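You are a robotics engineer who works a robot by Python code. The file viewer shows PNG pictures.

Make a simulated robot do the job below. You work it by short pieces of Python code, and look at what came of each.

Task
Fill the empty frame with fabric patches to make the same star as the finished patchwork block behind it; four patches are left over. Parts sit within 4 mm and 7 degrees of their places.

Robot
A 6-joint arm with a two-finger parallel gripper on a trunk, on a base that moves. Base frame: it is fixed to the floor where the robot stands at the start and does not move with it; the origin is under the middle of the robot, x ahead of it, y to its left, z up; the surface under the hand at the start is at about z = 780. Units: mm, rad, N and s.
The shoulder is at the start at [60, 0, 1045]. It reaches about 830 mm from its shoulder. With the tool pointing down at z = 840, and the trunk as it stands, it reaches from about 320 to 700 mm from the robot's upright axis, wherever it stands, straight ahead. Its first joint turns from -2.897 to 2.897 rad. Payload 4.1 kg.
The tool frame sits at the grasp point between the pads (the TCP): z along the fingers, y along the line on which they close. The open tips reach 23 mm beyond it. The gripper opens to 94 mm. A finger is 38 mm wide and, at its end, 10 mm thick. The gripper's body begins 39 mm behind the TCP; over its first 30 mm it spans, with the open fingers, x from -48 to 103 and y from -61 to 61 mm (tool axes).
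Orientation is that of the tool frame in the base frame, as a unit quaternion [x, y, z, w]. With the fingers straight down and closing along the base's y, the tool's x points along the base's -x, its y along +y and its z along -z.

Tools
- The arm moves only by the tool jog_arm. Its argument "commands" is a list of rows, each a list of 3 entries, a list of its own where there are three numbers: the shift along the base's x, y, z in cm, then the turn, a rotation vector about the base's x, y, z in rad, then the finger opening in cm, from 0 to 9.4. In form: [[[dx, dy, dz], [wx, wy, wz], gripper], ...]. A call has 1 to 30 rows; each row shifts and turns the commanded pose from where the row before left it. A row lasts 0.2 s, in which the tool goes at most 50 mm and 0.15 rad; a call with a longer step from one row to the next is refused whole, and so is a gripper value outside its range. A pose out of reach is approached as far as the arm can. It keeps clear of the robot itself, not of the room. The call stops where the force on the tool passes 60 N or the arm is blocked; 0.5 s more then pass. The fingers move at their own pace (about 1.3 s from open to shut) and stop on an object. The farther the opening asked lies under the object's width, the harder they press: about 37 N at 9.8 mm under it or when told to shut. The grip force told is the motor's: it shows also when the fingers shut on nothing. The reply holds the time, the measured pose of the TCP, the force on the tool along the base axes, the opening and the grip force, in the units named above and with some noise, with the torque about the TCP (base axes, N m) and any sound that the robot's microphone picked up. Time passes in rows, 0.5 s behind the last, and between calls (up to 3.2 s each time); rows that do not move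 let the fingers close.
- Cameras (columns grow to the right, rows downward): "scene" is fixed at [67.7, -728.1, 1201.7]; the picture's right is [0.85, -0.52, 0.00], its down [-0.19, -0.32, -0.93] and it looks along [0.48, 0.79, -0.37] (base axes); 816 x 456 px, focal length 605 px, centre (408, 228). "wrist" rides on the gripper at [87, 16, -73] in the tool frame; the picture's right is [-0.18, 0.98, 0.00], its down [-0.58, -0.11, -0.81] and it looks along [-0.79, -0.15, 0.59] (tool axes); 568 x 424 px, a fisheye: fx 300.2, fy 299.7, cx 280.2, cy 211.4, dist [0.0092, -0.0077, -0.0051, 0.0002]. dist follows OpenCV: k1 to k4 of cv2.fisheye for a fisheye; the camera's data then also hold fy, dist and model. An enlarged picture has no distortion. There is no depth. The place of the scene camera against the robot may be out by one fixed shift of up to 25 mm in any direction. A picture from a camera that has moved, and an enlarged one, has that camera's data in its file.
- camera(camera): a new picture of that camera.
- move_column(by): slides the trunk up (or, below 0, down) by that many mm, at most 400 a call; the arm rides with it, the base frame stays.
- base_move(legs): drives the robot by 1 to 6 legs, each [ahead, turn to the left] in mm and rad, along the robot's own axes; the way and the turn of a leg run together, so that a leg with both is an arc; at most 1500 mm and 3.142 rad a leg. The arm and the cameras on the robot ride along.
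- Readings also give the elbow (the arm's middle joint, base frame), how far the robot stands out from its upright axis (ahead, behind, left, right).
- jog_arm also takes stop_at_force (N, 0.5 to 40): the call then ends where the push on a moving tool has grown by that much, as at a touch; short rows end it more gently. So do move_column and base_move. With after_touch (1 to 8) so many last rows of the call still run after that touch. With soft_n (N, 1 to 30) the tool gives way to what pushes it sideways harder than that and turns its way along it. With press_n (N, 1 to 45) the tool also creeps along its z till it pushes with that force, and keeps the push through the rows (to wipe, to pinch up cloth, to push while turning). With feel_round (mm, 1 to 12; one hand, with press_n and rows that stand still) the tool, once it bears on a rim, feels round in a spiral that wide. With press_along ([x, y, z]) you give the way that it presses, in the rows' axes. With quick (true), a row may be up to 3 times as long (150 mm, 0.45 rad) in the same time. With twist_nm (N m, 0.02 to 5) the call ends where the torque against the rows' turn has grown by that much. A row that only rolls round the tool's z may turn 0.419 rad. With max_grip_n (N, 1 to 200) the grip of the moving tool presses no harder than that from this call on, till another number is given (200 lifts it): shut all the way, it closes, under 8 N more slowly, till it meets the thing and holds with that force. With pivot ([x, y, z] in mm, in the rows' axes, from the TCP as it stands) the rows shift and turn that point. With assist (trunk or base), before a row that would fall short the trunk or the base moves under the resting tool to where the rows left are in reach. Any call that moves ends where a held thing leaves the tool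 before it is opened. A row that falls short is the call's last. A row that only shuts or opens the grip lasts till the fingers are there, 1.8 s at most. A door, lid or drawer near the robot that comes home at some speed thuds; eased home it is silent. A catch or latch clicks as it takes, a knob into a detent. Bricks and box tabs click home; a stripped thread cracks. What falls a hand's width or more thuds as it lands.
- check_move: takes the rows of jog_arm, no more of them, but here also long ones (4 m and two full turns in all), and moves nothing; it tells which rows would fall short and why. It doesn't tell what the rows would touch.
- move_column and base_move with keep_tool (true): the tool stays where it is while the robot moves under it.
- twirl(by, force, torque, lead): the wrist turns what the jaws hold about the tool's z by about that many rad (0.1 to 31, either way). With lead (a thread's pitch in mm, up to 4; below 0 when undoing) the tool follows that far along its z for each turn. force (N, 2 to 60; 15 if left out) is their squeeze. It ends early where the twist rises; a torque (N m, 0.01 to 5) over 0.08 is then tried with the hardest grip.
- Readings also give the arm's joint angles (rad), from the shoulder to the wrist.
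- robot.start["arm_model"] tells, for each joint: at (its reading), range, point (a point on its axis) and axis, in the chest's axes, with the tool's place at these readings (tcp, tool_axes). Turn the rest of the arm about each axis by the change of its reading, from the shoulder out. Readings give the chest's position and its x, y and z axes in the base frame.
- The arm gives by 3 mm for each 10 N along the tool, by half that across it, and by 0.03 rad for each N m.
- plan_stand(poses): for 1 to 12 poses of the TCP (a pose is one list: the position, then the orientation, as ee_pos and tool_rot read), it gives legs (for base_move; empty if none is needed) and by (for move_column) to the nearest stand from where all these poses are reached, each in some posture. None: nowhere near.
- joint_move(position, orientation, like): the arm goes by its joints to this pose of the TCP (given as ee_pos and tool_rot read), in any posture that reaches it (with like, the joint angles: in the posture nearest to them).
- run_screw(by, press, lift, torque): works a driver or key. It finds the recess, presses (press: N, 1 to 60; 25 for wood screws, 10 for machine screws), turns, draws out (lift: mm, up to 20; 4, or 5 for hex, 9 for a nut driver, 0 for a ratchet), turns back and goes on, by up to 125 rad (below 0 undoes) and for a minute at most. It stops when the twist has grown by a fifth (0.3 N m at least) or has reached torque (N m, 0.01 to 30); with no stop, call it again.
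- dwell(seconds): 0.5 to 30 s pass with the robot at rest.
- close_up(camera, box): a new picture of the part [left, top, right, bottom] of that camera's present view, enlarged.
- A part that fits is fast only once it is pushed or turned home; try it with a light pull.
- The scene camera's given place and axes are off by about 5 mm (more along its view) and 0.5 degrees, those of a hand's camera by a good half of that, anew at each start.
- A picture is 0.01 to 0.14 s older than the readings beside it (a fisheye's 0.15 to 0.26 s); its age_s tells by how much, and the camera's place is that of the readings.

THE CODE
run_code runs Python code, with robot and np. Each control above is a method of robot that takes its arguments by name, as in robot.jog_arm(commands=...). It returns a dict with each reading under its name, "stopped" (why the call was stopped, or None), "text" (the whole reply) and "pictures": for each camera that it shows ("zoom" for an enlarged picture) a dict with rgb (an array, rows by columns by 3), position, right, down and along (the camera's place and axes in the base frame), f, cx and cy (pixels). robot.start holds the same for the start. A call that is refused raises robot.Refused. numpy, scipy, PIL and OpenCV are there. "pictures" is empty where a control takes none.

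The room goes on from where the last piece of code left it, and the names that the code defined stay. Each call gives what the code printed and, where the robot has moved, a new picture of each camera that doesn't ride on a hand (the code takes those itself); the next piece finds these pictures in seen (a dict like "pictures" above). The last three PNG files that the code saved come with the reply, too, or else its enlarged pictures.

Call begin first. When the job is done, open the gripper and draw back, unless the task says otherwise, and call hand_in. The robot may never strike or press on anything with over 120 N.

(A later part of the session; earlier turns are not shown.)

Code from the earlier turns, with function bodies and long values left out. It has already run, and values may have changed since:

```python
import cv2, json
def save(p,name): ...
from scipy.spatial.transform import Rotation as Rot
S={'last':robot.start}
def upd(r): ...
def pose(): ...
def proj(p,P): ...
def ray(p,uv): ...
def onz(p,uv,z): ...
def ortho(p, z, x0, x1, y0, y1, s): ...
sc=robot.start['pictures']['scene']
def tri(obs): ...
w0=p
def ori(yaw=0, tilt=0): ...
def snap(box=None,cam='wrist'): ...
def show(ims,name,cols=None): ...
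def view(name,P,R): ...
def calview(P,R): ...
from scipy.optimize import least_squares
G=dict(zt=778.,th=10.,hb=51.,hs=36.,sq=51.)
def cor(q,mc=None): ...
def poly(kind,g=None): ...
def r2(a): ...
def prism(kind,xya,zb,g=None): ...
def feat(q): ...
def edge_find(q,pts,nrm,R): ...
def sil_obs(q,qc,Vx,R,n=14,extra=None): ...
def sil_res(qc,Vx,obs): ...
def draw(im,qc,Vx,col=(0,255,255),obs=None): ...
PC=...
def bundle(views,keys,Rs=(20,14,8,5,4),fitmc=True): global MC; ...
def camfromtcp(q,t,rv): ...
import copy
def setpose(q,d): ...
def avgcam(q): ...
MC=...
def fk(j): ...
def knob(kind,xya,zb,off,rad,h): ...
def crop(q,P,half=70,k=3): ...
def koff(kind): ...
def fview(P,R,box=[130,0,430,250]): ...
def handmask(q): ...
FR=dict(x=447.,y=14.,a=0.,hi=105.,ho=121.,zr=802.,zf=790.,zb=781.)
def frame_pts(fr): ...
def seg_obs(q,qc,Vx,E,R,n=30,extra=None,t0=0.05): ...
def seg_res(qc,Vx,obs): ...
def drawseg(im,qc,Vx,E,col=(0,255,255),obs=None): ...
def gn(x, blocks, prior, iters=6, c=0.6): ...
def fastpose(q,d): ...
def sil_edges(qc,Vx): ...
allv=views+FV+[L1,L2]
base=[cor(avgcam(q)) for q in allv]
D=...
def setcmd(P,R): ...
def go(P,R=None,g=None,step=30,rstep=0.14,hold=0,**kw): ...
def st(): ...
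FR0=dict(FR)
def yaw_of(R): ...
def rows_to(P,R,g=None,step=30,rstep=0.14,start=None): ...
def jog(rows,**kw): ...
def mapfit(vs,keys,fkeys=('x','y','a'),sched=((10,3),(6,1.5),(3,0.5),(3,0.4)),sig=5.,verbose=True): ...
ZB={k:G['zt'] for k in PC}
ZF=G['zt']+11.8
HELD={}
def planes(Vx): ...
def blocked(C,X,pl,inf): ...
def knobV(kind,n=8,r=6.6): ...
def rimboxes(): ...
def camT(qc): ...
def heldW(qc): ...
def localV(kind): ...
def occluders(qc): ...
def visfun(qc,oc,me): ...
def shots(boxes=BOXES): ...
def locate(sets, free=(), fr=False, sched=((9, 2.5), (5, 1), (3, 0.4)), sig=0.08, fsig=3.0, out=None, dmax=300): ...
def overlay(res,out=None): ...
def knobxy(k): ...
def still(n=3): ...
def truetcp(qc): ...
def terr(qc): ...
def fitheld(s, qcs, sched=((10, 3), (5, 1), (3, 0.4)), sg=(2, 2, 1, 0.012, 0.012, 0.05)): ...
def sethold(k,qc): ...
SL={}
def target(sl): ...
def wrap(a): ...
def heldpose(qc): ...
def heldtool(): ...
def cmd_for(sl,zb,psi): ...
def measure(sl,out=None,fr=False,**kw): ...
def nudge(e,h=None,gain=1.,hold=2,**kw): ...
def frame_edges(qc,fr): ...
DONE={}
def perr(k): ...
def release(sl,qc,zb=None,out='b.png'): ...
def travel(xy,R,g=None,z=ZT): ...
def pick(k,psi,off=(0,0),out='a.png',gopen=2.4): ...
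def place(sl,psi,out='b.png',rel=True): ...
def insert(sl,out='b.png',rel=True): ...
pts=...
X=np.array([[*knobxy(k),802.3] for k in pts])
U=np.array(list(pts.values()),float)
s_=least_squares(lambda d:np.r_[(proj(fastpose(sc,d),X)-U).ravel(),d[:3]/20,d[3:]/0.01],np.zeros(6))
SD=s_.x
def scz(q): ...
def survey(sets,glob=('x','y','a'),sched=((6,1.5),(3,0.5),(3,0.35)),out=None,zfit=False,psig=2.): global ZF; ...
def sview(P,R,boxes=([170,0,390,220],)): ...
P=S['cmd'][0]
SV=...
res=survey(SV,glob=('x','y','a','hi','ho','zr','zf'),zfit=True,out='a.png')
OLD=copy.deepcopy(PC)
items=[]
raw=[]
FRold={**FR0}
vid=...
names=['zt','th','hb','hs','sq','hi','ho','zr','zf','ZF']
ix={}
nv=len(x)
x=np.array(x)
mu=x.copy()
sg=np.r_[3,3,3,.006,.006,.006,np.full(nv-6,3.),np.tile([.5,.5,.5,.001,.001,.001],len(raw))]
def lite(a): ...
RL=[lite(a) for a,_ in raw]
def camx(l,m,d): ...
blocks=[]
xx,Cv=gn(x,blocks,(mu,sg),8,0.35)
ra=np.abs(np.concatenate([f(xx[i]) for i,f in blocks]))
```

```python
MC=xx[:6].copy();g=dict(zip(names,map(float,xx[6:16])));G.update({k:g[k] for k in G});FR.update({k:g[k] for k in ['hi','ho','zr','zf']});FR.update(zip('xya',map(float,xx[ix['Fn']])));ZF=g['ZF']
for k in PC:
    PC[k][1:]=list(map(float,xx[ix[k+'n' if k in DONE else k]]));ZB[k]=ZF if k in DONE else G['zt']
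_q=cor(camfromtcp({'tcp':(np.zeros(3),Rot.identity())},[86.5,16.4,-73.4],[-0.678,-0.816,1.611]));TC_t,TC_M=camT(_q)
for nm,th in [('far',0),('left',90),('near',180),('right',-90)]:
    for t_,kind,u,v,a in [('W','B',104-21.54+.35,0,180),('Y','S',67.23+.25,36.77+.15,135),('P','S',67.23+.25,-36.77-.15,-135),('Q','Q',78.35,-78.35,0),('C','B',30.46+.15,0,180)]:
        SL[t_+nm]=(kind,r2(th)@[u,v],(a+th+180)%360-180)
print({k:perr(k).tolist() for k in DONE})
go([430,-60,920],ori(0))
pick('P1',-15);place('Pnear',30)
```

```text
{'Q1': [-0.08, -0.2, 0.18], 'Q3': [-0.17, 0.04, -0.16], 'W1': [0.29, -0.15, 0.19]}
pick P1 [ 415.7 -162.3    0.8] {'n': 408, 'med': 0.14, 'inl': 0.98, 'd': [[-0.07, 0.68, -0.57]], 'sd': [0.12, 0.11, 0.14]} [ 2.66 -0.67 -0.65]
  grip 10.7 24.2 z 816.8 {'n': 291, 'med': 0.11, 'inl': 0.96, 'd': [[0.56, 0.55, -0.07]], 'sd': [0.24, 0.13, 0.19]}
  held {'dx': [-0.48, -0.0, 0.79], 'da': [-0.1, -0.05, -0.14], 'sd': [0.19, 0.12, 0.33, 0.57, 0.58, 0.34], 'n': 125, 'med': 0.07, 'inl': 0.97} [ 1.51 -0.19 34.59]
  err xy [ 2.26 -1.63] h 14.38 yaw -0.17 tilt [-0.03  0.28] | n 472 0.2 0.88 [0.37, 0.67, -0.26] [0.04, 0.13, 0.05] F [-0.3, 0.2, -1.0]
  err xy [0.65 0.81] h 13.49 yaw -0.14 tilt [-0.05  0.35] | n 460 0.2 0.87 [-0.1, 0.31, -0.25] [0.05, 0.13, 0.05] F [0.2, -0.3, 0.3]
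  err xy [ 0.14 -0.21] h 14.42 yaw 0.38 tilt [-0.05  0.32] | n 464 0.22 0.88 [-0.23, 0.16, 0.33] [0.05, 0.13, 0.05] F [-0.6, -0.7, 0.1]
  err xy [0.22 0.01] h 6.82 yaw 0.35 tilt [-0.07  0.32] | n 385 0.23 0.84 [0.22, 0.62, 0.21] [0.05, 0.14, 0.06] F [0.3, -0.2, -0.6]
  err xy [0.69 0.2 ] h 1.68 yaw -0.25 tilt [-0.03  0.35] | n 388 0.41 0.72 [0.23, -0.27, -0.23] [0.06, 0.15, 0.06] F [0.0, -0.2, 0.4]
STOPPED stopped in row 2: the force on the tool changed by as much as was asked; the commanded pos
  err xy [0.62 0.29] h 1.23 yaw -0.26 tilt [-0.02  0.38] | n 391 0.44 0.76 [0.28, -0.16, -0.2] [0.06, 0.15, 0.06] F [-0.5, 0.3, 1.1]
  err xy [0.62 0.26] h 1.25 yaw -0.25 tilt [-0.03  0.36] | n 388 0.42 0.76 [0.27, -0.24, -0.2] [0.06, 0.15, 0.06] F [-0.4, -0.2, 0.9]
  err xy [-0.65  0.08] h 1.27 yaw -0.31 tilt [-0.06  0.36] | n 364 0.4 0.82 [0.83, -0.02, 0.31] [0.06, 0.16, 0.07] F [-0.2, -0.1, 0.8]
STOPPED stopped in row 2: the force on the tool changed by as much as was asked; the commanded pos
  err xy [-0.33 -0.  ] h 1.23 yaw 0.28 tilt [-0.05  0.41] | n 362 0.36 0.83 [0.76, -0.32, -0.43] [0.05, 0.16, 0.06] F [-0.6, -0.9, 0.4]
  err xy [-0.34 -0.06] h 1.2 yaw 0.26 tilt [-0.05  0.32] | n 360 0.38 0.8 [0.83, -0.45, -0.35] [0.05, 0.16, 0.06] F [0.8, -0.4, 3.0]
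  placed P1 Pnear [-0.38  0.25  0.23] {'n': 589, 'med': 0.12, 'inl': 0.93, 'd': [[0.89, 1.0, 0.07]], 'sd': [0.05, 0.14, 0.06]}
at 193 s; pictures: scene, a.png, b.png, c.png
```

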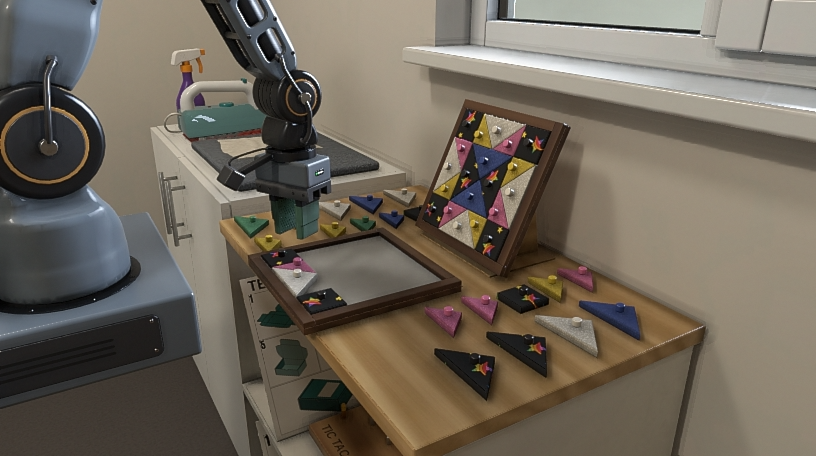

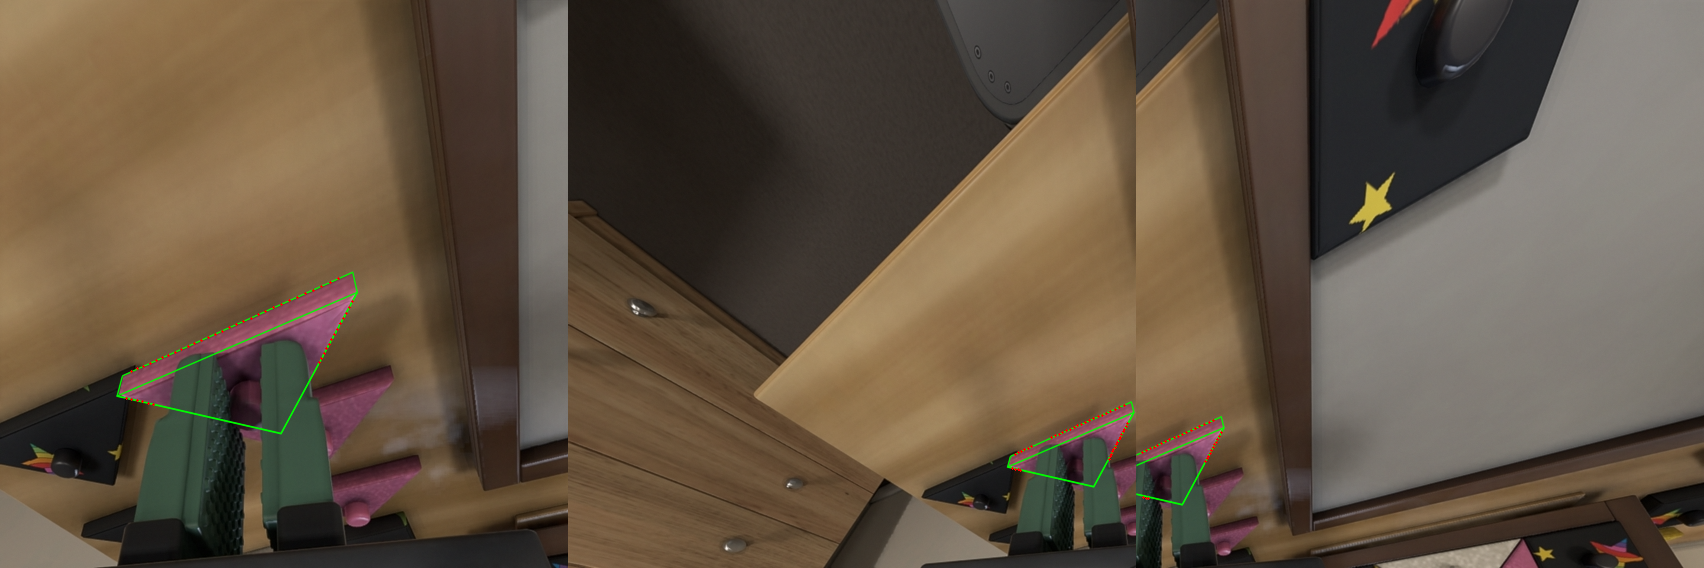

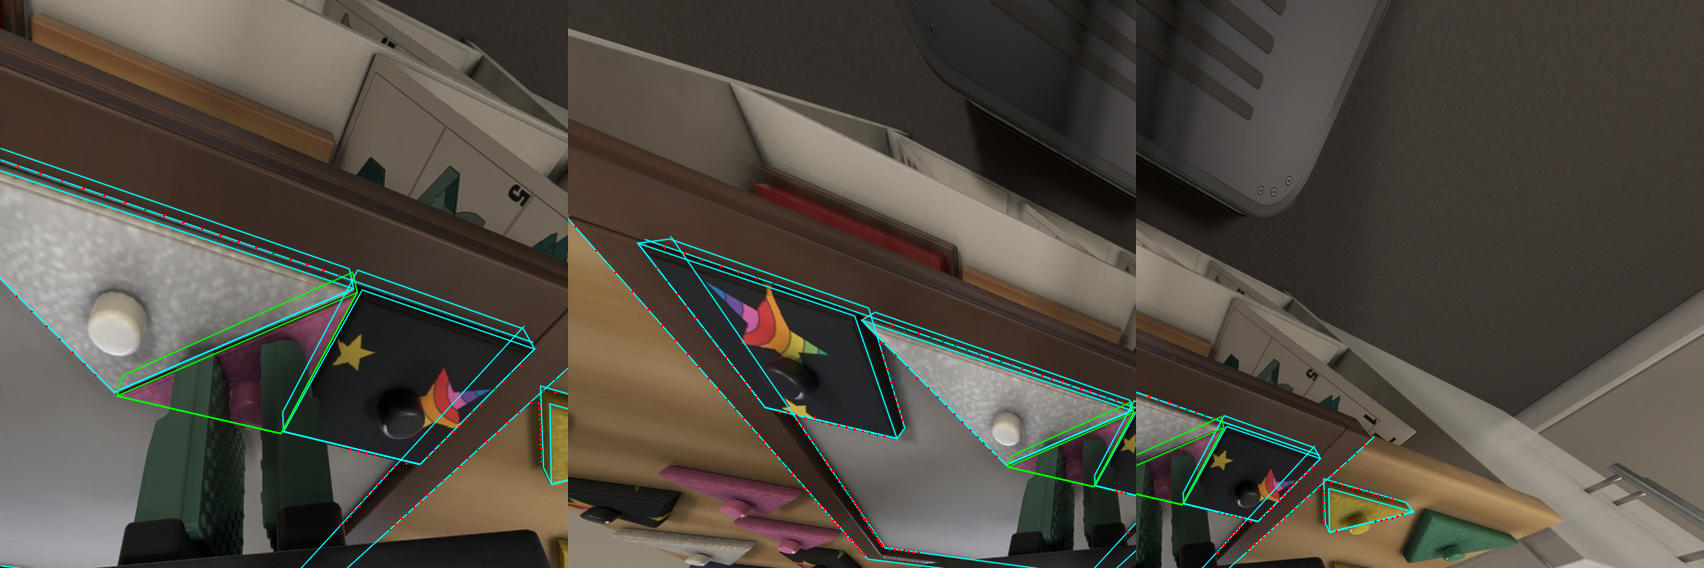

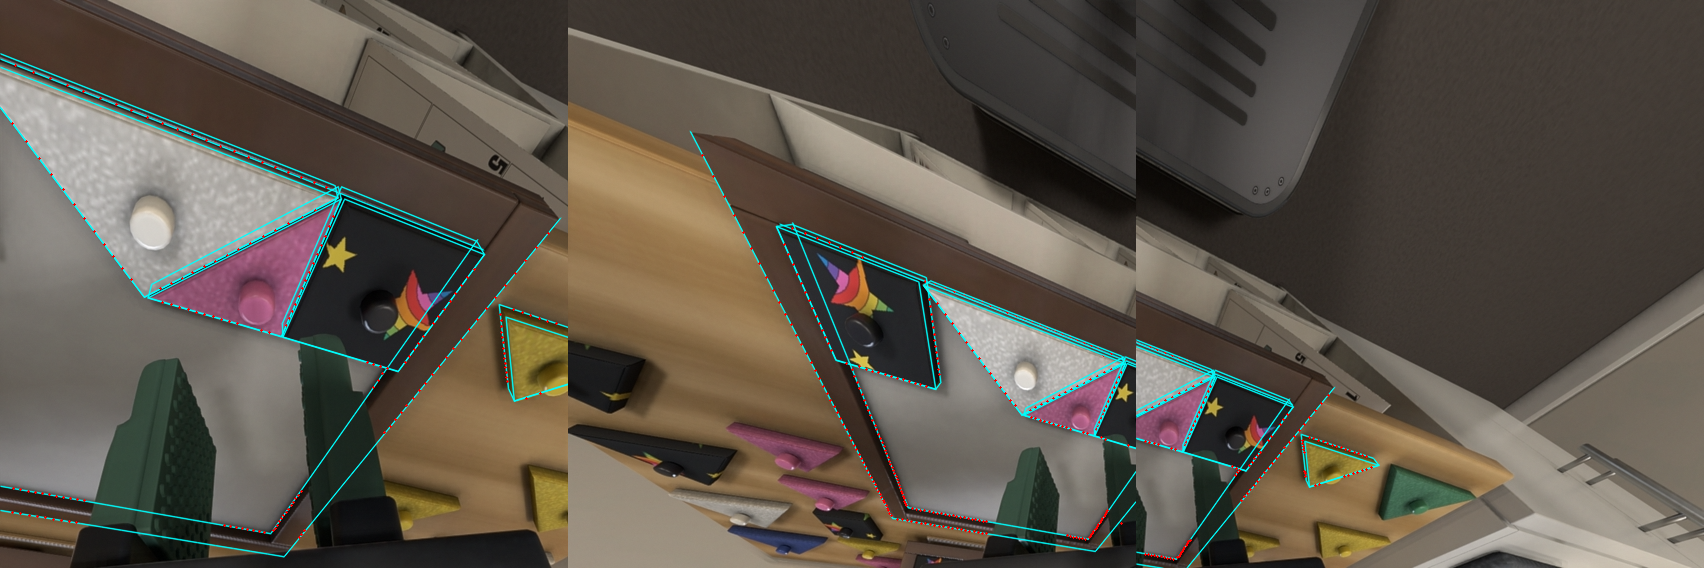

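```python
fitheld.__defaults__=(((10,3),(5,1),(3,0.4)),(2,2,0.12,.008,.008,.05))
pick('Y2',15);place('Ynear',-30)
pick('W2',0);place('Wright',90)
```

```text
pick Y2 [355.2 193.3   0.7] {'n': 388, 'med': 0.14, 'inl': 0.87, 'd': [[0.8, 0.38, -0.38]], 'sd': [0.13, 0.09, 0.14]} [-1.17 -0.9  -1.42]
  grip 10.8 23.0 z 817.9 {'n': 243, 'med': 0.11, 'inl': 0.87, 'd': [[0.06, 0.73, -0.51]], 'sd': [0.16, 0.11, 0.13]}
  held {'dx': [-0.13, -0.05, 0.1], 'da': [-0.01, 0.45, -0.16], 'sd': [0.08, 0.07, 0.1, 0.45, 0.34, 0.31], 'n': 126, 'med': 0.15, 'inl': 1.0} [ 0.98 -0.09 34.59]
  err xy [-0.99 -1.  ] h 15.38 yaw -0.12 tilt [ 0.49 -0.36] | n 391 0.15 0.85 [-0.18, -0.04, -0.06] [0.04, 0.12, 0.05] F [-0.2, 0.6, 0.2]
  err xy [ 0.45 -0.55] h 14.01 yaw -0.11 tilt [ 0.5  -0.36] | n 387 0.16 0.84 [-0.83, 0.61, 0.38] [0.04, 0.11, 0.05] F [-0.4, 0.1, -0.4]
  err xy [-0.36  0.05] h 14.15 yaw -0.12 tilt [ 0.43 -0.34] | n 388 0.15 0.85 [-0.11, -0.05, 0.37] [0.04, 0.12, 0.05] F [-0.3, -0.3, 0.0]
  err xy [0.04 0.97] h 5.93 yaw -0.12 tilt [ 0.47 -0.35] | n 314 0.16 0.84 [0.11, 0.16, 0.31] [0.05, 0.12, 0.06] F [0.0, -0.3, -0.9]
  err xy [ 0.19 -0.04] h 1.11 yaw -0.11 tilt [ 0.41 -0.36] | n 296 0.17 0.8 [0.21, 0.05, -0.21] [0.05, 0.12, 0.07] F [0.3, -0.2, -0.6]
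  err xy [0.04 0.1 ] h 0.2 yaw -0.08 tilt [ 0.43 -0.39] | n 296 0.17 0.79 [-0.39, 0.49, -0.16] [0.05, 0.12, 0.07] F [0.9, -0.2, 0.0]
  placed Y2 Ynear [ 0.27 -0.02  0.56] {'n': 640, 'med': 0.13, 'inl': 0.92, 'd': [[-0.41, 0.19, -0.06]], 'sd': [0.05, 0.12, 0.06]}
pick W2 [ 599.6 -268.     3.7] {'n': 427, 'med': 0.11, 'inl': 0.94, 'd': [[-0.54, 0.33, -0.98]], 'sd': [0.19, 0.18, 0.07]} [-1.01 -1.68 -0.3 ]
  grip 11.0 22.3 z 817.5 {'n': 339, 'med': 0.17, 'inl': 0.86, 'd': [[0.28, 0.62, 0.52]], 'sd': [0.19, 0.18, 0.07]}
  held {'dx': [-0.6, 0.43, 0.16], 'da': [-0.61, 0.14, -0.3], 'sd': [0.09, 0.07, 0.11, 0.41, 0.3, 0.25], 'n': 129, 'med': 0.09, 'inl': 0.84} [ 0.59  0.33 36.38]
  err xy [ 0.29 -2.56] h 14.33 yaw -0.14 tilt [-0.55  0.4 ] | n 482 0.16 0.9 [0.24, -0.7, -0.34] [0.14, 0.06, 0.08] F [-0.5, 0.2, -0.4]
  err xy [0.57 0.11] h 14.32 yaw -0.17 tilt [-0.66  0.44] | n 488 0.16 0.91 [0.02, 0.8, 0.2] [0.13, 0.06, 0.08] F [0.4, 0.0, 0.7]
  err xy [0.54 0.1 ] h 14.25 yaw -0.15 tilt [-0.64  0.43] | n 487 0.17 0.92 [0.05, 0.77, 0.19] [0.13, 0.06, 0.08] F [0.0, 0.3, 0.2]
  err xy [-0.51 -0.61] h 6.83 yaw -0.12 tilt [-0.66  0.38] | n 374 0.14 0.91 [0.12, -0.11, 0.08] [0.14, 0.11, 0.08] F [-0.1, 0.0, 0.2]
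  err xy [-0.43  0.57] h 1.36 yaw 0.36 tilt [-0.64  0.38] | n 341 0.13 0.9 [0.8, -0.38, 0.27] [0.14, 0.11, 0.08] F [0.6, 0.0, -0.1]
  err xy [0.22 0.32] h 1.28 yaw 0.21 tilt [-0.55  0.32] | n 345 0.14 0.89 [-0.18, -0.63, -0.4] [0.14, 0.11, 0.08] F [0.3, -0.5, 0.1]
  err xy [0.18 0.28] h -0.39 yaw 0.27 tilt [-0.55  0.32] | n 329 0.14 0.91 [-0.1, 0.3, 0.07] [0.14, 0.11, 0.08] F [0.0, -1.1, -0.3]
  placed W2 Wright [ 0.65 -0.24 -0.15] {'n': 705, 'med': 0.16, 'inl': 0.89, 'd': [[0.1, -0.55, -0.3]], 'sd': [0.14, 0.1, 0.08]}
at 237 s; pictures: scene, a.png, b.png, c.png
```

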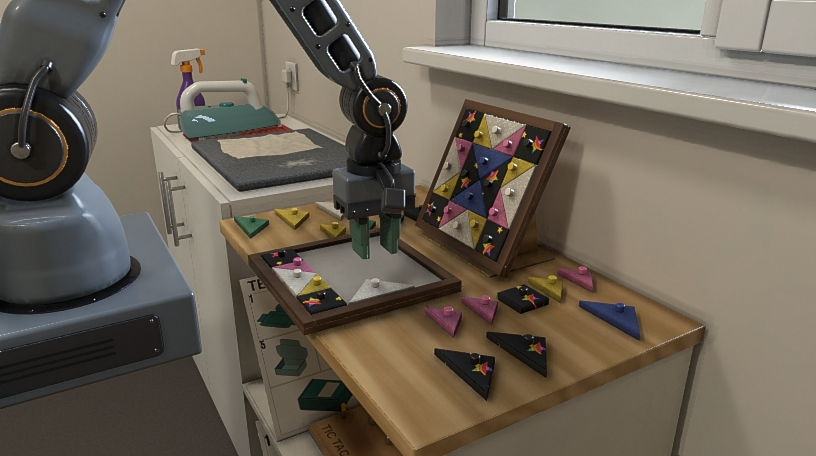

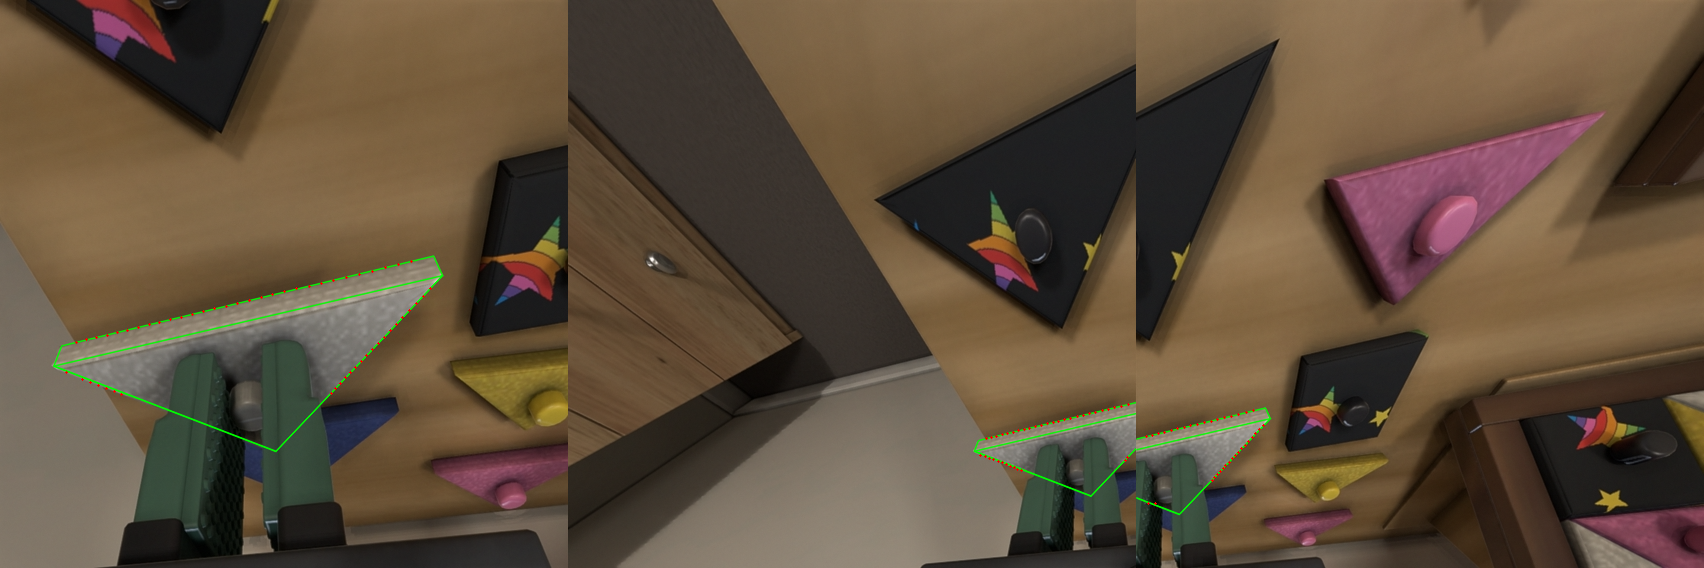

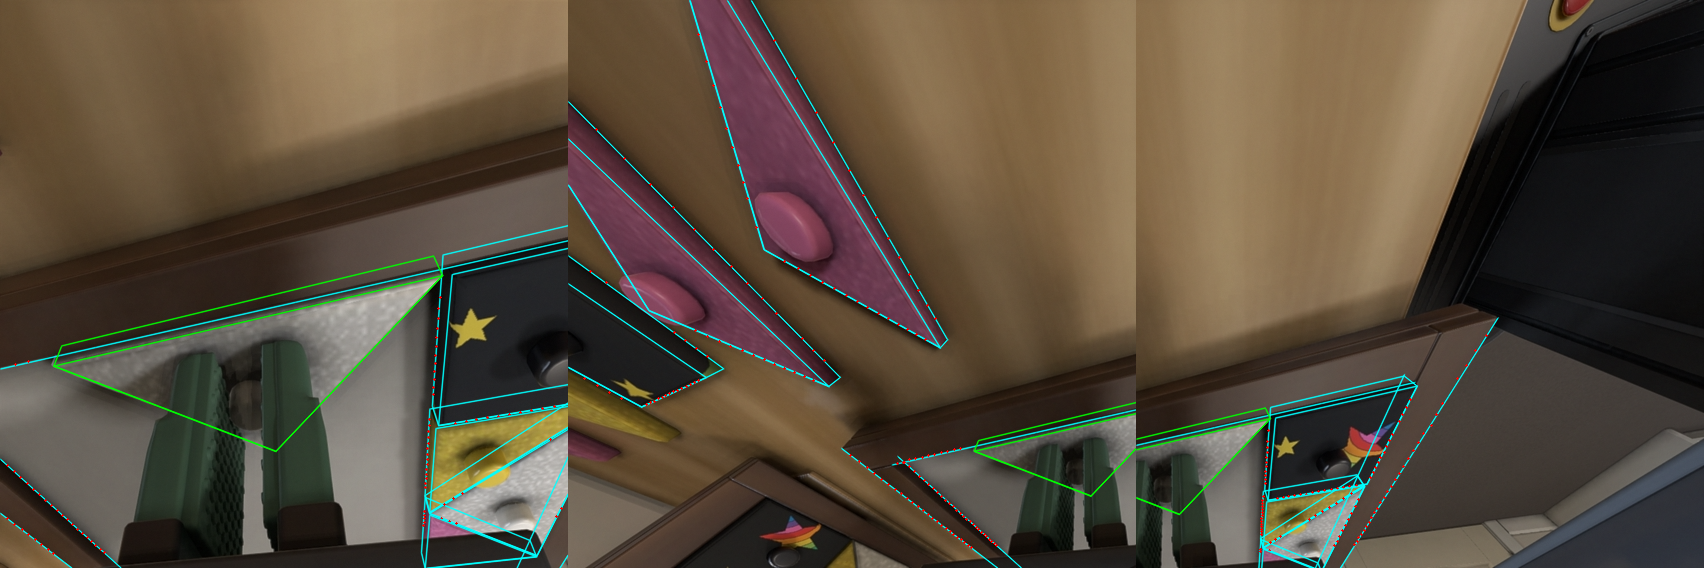

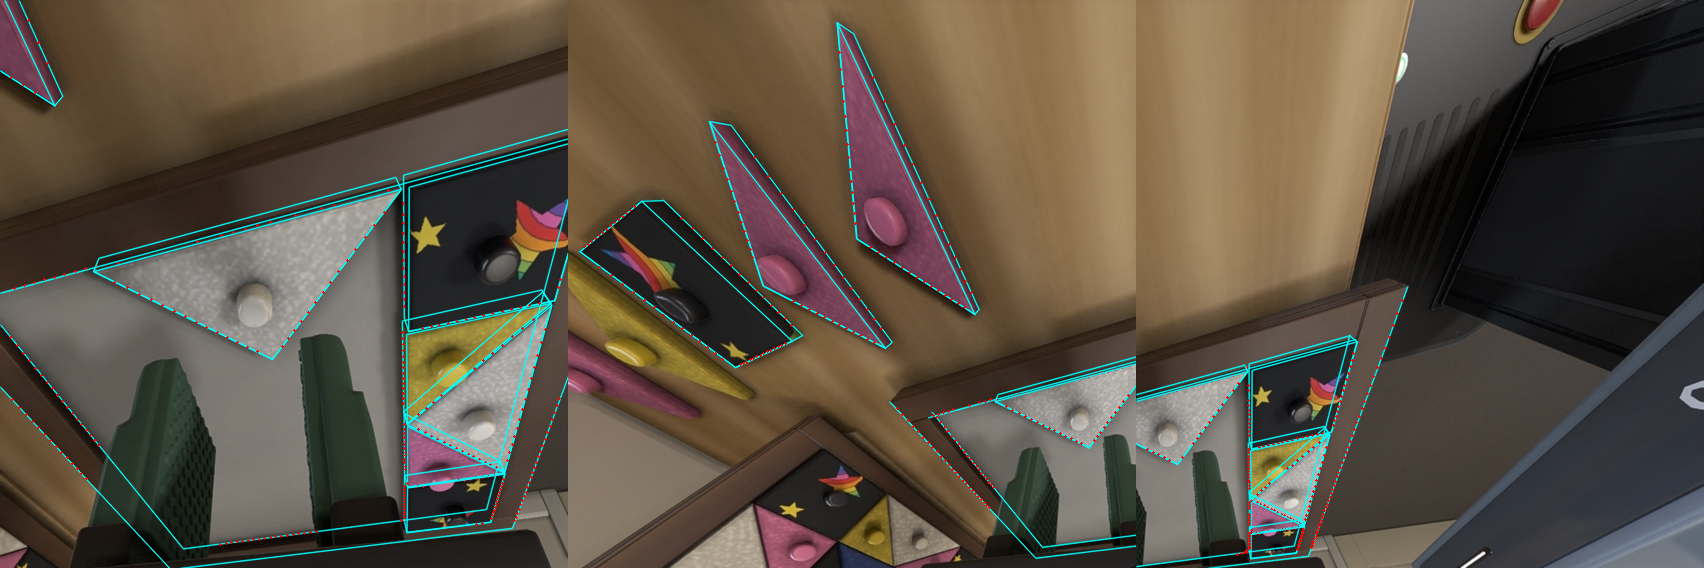

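```python
go([450,-60,930],g=9.4)
A=sview([470,-210,990],ori(25,-0.45),([110,0,450,260],))[0]
B=sview([470,240,990],ori(-15,-0.45),([110,0,450,260],))[0]
st()
A=cor(avgcam(A));B=cor(avgcam(B))
show([cv2.resize(q['rgb'],None,fx=1.5,fy=1.5,interpolation=cv2.INTER_CUBIC) for q in (A,B)],'a.png')
C_=scz(snap([380,20,740,345],'scene'));save(C_,'b.png')
```

```text
t 244.5 cmd [470. 240. 990.] err [-0.7 -2.1 -0.4] [ 0.35 -0.37 -0.11] w 93.7 0.1 F [0.7, 0.2, -0.7] j [-0.658, 0.328, 0.0, 1.908, -0.565, 0.696, 1.325] chest 1044.1
at 245 s; pictures: scene, a.png, b.png
```

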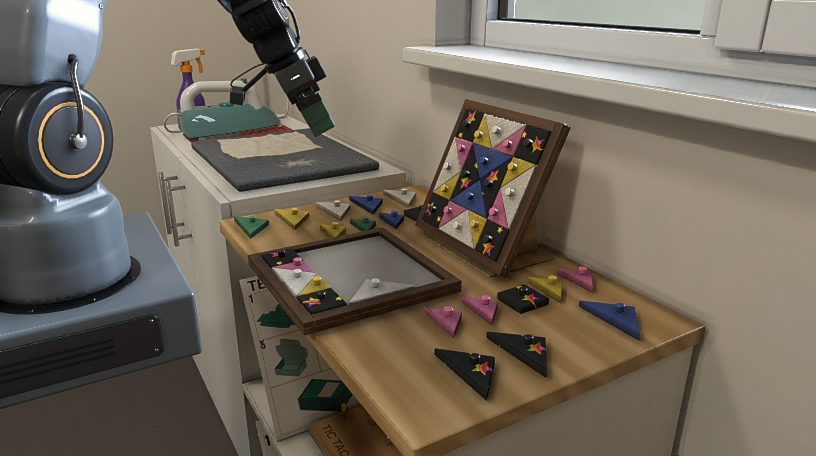

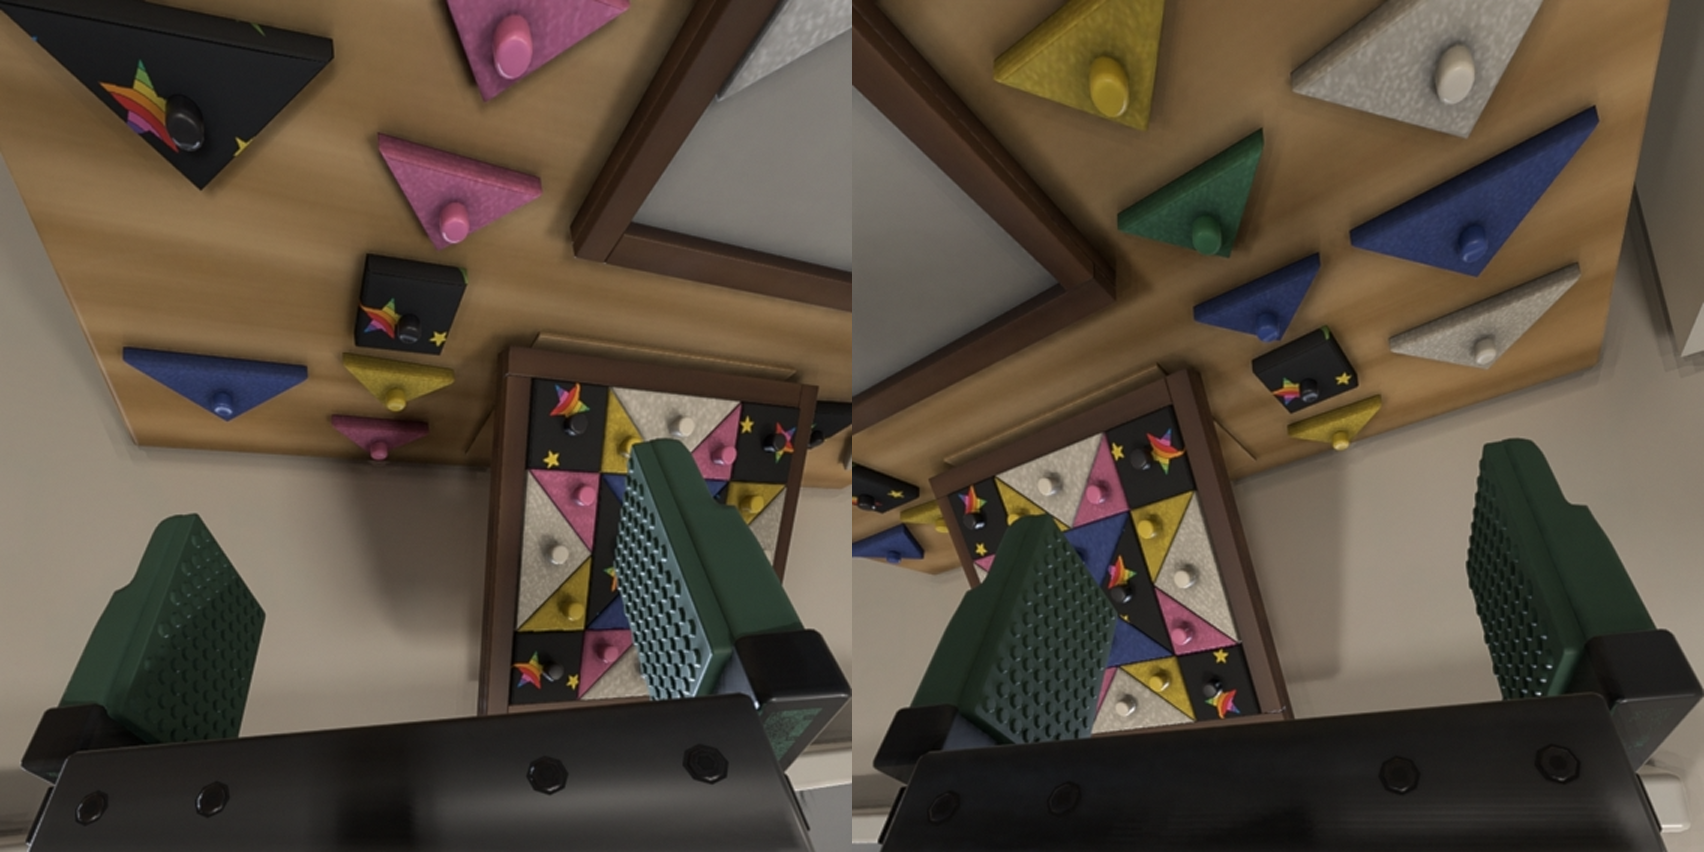

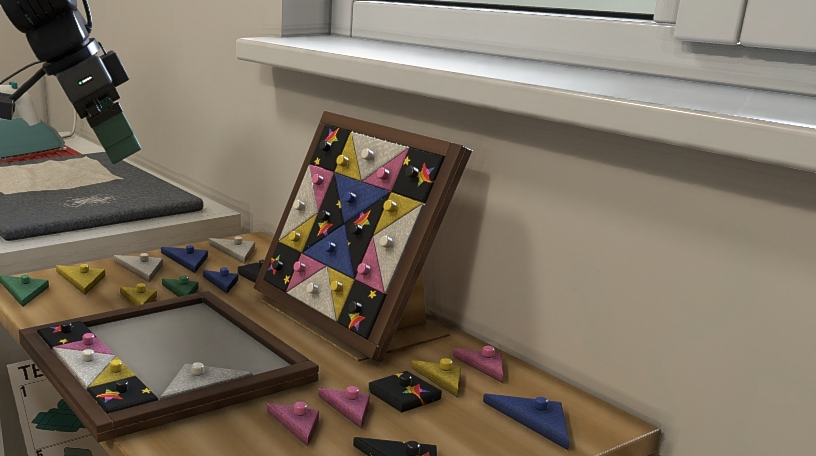

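```python
a=lambda u,v:(u/1.5,v/1.5);b=lambda u,v:((u-852)/1.5,v/1.5)
print('bottom right front',tri([(A,a(509,347)),(B,b(930,479)),(C_,(376,358))]))
print('bottom left front',tri([(A,a(818,387)),(B,b(1187,370)),(C_,(254,287))]))
print('knob TR',tri([(A,a(555,672)),(C_,(410,173))]),'knob TL',tri([(B,b(1212,688)),(C_,(325,145))]))
print('table far corners',onz(A,a(137,445),780),onz(B,b(1598,360),780),onz(C_,(661,430),780))
scc=scz(sc);w0c=cor(w0)
print('sill',tri([(scc,[404,48]),(w0c,[513,299])]),tri([(scc,[404,61]),(w0c,[510,289])]),tri([(C_,[237,59]),(B,b(1683,775))]))
def onx(p,uv,x):
    d=ray(p,uv);return p['position']+d*((x-p['position'][0])/d[:,0])[:,None]
for x_ in (690,700,710,720):print(x_,np.round(onx(C_,[(237,41),(237,59),(815,135),(815,172)],x_)).tolist())
print('model top', [np.round(scc['position']+ray(C_,uv)[0]*((y-scc['position'][1])/ray(C_,uv)[0][1])) for uv,y in[((452,143),-105),((472,149),-105),((324,112),135)]])
```

```text
bottom right front (array([ 612.58362218, -105.3566227 ,  792.33222421]), [np.float64(2.5), np.float64(1.0), np.float64(3.2)])
bottom left front (array([610.37152775, 134.48185813, 793.46432348]), [np.float64(1.8), np.float64(0.4), np.float64(1.5)])
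knob TR (array([685.98490344, -59.40403444, 975.77744708]), [np.float64(0.8), np.float64(0.8)]) knob TL (array([684.96361495,  92.17674369, 976.99784047]), [np.float64(0.7), np.float64(0.7)])
table far corners [[ 764.84609258 -335.96188886  780.        ]] [[762.30266169 369.25037838 780.        ]] [[ 764.94638806 -340.28491002  780.        ]]
sill (array([ 717.2521835 ,  354.39225621, 1075.09560613]), [np.float64(3.7), np.float64(3.7)]) (array([ 719.36298522,  356.29587248, 1052.90444056]), [np.float64(0.2), np.float64(0.2)]) (array([ 717.29851563,  355.68251411, 1052.21340405]), [np.float64(1.1), np.float64(1.1)])
690 [[690.0, 309.0, 1081.0], [690.0, 309.0, 1057.0], [690.0, -443.0, 1081.0], [690.0, -449.0, 1057.0]]
700 [[700.0, 326.0, 1079.0], [700.0, 326.0, 1055.0], [700.0, -438.0, 1079.0], [700.0, -444.0, 1055.0]]
710 [[710.0, 343.0, 1077.0], [710.0, 343.0, 1053.0], [710.0, -434.0, 1077.0], [710.0, -440.0, 1053.0]]
720 [[720.0, 360.0, 1076.0], [720.0, 360.0, 1051.0], [720.0, -429.0, 1075.0], [720.0, -435.0, 1051.0]]
model top [array([ 698., -105., 1014.]), array([ 727., -105., 1005.]), array([ 713.,  135., 1008.])]
at 245 s; pictures: none, as the robot has not moved
```

```python
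def boxpts(x,y,z,s=8):
    g=[np.linspace(a,b,int(np.ceil((b-a)/s))+1) for a,b in(x,y,z)];return np.stack(np.meshgrid(*g,indexing='ij'),-1).reshape(-1,3)
_c=boxpts((-48,48),(-48,48),(-150,-110));_c=_c[np.hypot(_c[:,0],_c[:,1])<=49]
HP=np.r_[boxpts((-19,19),(-30,30),(-39,23)),boxpts((-48,42),(-61,61),(-112,-39)),_c,boxpts((65,106),(-6,38),(-100,-50))]
def dbox(P,lo,hi):
    d=np.maximum(np.array(lo)-P,P-np.array(hi));return np.linalg.norm(np.maximum(d,0),axis=1)+np.minimum(d.max(1),0)
def obst(P):
    t=np.radians(24);d=P-[611,0,793];u=d@[np.sin(t),0,np.cos(t)];n=d@[np.cos(t),0,-np.sin(t)];Q=np.c_[n,P[:,1],u]
    return np.c_[np.minimum.reduce([dbox(Q,[0,-106,0],[24,136,242]),dbox(Q,[-15,-72,20],[0,102,220]),dbox(Q,[0,-85,-20],[120,115,200])]),dbox(P,[717,-600,1051],[800,360,1078]),765-P[:,0]]
def clear(P,R):
    d=obst(R.apply(HP)+P).min(0);w=P+R.apply([0,0,-177]);sh=np.array([60,0,1044.]);v=w-sh;L=np.linalg.norm(v)
    a_=np.clip((314**2-339**2+L*L)/(2*L),-314,314);up=np.cross(np.cross(v,[0,0,1]),v);up/=np.linalg.norm(up);el=sh+v/L*a_+up*np.sqrt(314**2-a_**2)
    fa=w+np.linspace(0,1,12)[:,None]*(el-w);d=np.minimum(d,obst(fa).min(0)-62)
    return np.round(d),round(L)
def tiltgrasp(kx,psi,t,d=6,h=1.5):
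    R=ori(psi,-np.radians(t));f=r2(psi)@[1,0];corner=np.r_[kx-d*f,G['zt']+11+h]
    return corner-R.apply([19,0,22.7]),R
for k in ['Q2','Y1','P4','B1','Q4','Y4','W4','B2']:
    kx=knobxy(k);sgn=1 if kx[1]<0 else -1;print(k,np.round(kx))
    for t in (0,20,27):
        row=[]
        for psi in (-20,0,20,35,50,70,90):
            P,R=tiltgrasp(kx,psi*sgn,t) if t else (np.r_[kx-8*(r2(psi*sgn)@[1,0]),817],ori(psi*sgn))
            c0,L=clear(P,R);c1,_=clear(P+[0,0,25],R);row.append(f"{psi*sgn}:{np.minimum(c0,c1).astype(int).tolist()}L{L}")
        print('  ',t,' '.join(row))
```

```text
Q2 [ 601. -168.]
   0 -20:[11, 66, 106]L561 0:[1, 66, 110]L561 20:[16, 66, 106]L562 35:[25, 65, 96]L564 50:[31, 63, 92]L566 70:[31, 61, 93]L568 90:[22, 58, 102]L571
   20 -20:[12, 111, 109]L513 0:[10, 115, 128]L516 20:[24, 111, 109]L526 35:[22, 105, 100]L537 50:[27, 95, 94]L550 70:[33, 79, 94]L569 90:[26, 60, 102]L588
   27 -20:[13, 131, 119]L491 0:[21, 139, 136]L495 20:[24, 131, 119]L509 35:[24, 120, 108]L525 50:[30, 111, 101]L544 70:[36, 88, 98]L572 90:[34, 63, 102]L598
Y1 [ 660. -163.]
   0 -20:[-10, 10, 46]L616 0:[-4, 10, 51]L616 20:[-12, 10, 46]L617 35:[-12, 9, 37]L619 50:[-6, 8, 32]L621 70:[6, 5, 34]L623 90:[12, 3, 43]L626
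   20 -20:[-12, 54, 50]L569 0:[-4, 57, 69]L570 20:[-10, 54, 50]L579 35:[-8, 48, 40]L590 50:[0, 39, 35]L603 70:[13, 23, 35]L622 90:[21, 6, 43]L642
   27 -20:[-12, 77, 60]L546 0:[-4, 82, 77]L549 20:[-10, 77, 60]L562 35:[-1, 68, 49]L578 50:[10, 55, 41]L596 70:[20, 34, 39]L624 90:[29, 11, 43]L651
P4 [ 721. -163.]
   0 -20:[-13, -30, -15]L675 0:[-10, -30, -10]L675 20:[-8, -30, -15]L676 35:[-6, -30, -24]L678 50:[-8, -30, -29]L679 70:[-5, -30, -27]L682 90:[-5, -30, -18]L685
   20 -20:[-16, 0, -11]L628 0:[-4, 3, 8]L629 20:[-4, 0, -11]L637 35:[-4, -5, -21]L648 50:[-3, -12, -26]L661 70:[2, -21, -26]L680 90:[21, -24, -18]L699
   27 -20:[-12, 22, -1]L605 0:[-4, 26, 16]L607 20:[-2, 22, -1]L620 35:[-1, 14, -12]L635 50:[0, 4, -20]L653 70:[12, -11, -23]L680 90:[31, -16, -18]L707
B1 [ 681. -269.]
   0 -20:[89, -8, 26]L671 0:[97, -8, 30]L671 20:[92, -8, 26]L673 35:[90, -9, 16]L674 50:[93, -10, 12]L676 70:[101, -12, 13]L679 90:[100, -14, 22]L682
   20 -20:[84, 35, 30]L623 0:[102, 38, 48]L628 20:[94, 35, 30]L639 35:[93, 29, 20]L651 50:[96, 20, 14]L665 70:[109, 5, 15]L685 90:[127, -9, 22]L703
   27 -20:[82, 58, 39]L601 0:[102, 63, 56]L608 20:[97, 58, 39]L624 35:[98, 49, 28]L642 50:[104, 37, 21]L661 70:[119, 16, 18]L689 90:[135, -4, 22]L715
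Q4 [661. 193.]
   0 20:[-9, 10, 46]L625 0:[-4, 10, 50]L625 -20:[-11, 10, 46]L627 -35:[-12, 9, 37]L628 -50:[-6, 7, 32]L630 -70:[7, 5, 33]L633 -90:[13, 3, 42]L635
   20 20:[-12, 54, 50]L577 0:[-4, 57, 69]L580 -20:[-10, 54, 50]L590 -35:[-7, 48, 40]L601 -50:[1, 38, 35]L614 -70:[14, 23, 35]L634 -90:[22, 6, 42]L653
   27 20:[-12, 77, 59]L555 0:[-4, 82, 76]L559 -20:[-9, 77, 59]L574 -35:[-1, 68, 48]L590 -50:[11, 55, 41]L609 -70:[21, 34, 38]L636 -90:[29, 11, 42]L663
Y4 [728. 192.]
   0 20:[-16, -30, -21]L689 0:[-13, -30, -17]L689 -20:[-11, -30, -21]L691 -35:[-9, -30, -31]L692 -50:[-8, -30, -35]L694 -70:[-7, -30, -34]L697 -90:[-7, -30, -25]L699
   20 20:[-19, -5, -18]L641 0:[-5, -3, 1]L644 -20:[-2, -5, -18]L653 -35:[-3, -10, -27]L664 -50:[-1, -16, -33]L677 -70:[2, -23, -33]L696 -90:[21, -24, -25]L715
   27 20:[-14, 17, -8]L619 0:[-5, 21, 9]L622 -20:[-1, 17, -8]L636 -35:[1, 9, -19]L651 -50:[3, -1, -26]L670 -70:[11, -13, -29]L697 -90:[31, -16, -25]L724
W4 [683. 298.]
   0 20:[88, -10, 23]L685 0:[93, -9, 28]L686 -20:[91, -10, 23]L687 -35:[90, -11, 14]L689 -50:[93, -12, 9]L691 -70:[97, -13, 11]L694 -90:[97, -15, 20]L696
   20 20:[83, 33, 27]L637 0:[101, 36, 46]L643 -20:[93, 33, 27]L655 -35:[92, 27, 17]L667 -50:[96, 18, 12]L681 -70:[108, 3, 12]L701 -90:[127, -11, 20]L719
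   27 20:[81, 56, 37]L615 0:[101, 60, 54]L623 -20:[96, 56, 37]L641 -35:[98, 47, 26]L659 -50:[104, 35, 19]L679 -70:[118, 16, 16]L706 -90:[134, -2, 20]L732
B2 [603. 298.]
   0 20:[103, 64, 103]L614 0:[101, 64, 108]L615 -20:[93, 64, 103]L616 -35:[96, 63, 94]L618 -50:[106, 61, 89]L620 -70:[123, 59, 91]L623 -90:[122, 56, 100]L626
   20 20:[102, 109, 107]L567 0:[102, 113, 126]L574 -20:[97, 109, 107]L587 -35:[102, 103, 97]L600 -50:[114, 93, 92]L614 -70:[127, 77, 92]L633 -90:[126, 58, 100]L651
   27 20:[101, 129, 117]L545 0:[103, 137, 134]L555 -20:[104, 129, 117]L574 -35:[112, 118, 106]L592 -50:[123, 109, 99]L613 -70:[130, 87, 96]L640 -90:[134, 62, 100]L665
at 245 s; pictures: none, as the robot has not moved
```

```python
def boxV(x,y,z):return np.array([[x[i],y[j],z[k]] for k in(0,1) for i,j in((0,0),(1,0),(1,1),(0,1))],float)
def drawbox(im,q,Vx,col=(0,255,255)):
    drawseg(im,q,Vx,[(i,(i+1)%4) for i in range(4)]+[(4+i,4+(i+1)%4) for i in range(4)]+[(i,i+4) for i in range(4)],col)
go([450,100,950],ori(0),g=2.4);ims=[]
for y in (-35,55):
    go([440,-190,900],ori(y),hold=2);P,R=pose();u=proj(scc,P+[0,0,90])[0]
    q=scz(snap([u[0]-115,max(0,u[1]-130),u[0]+115,u[1]+130],'scene'));q['rgb']=cv2.resize(q['rgb'],None,fx=2,fy=2,interpolation=cv2.INTER_CUBIC);q['f']*=2;q['cx']=q['cx']*2+.5;q['cy']=q['cy']*2+.5;im=q['rgb'].copy()
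    drawbox(im,q,R.apply(boxV((-48,42),(-61,61),(-39,-112)))+P);drawbox(im,q,R.apply(boxV((65,106),(-6,38),(-50,-100)))+P,(255,255,0));drawbox(im,q,R.apply(boxV((-19,19),(-22,22),(23,-39)))+P,(255,0,0))
    c=proj(q,P+R.apply([0,0,-177]))[0];cv2.circle(im,tuple(int(v) for v in c),int(62*q['f']/((P+R.apply([0,0,-177])-q['position'])@q['along'])),(0,255,0),1)
    ims.append(im[:,400:1250])
show(ims,'a.png')
```

```text
at 251 s; pictures: scene, a.png
```

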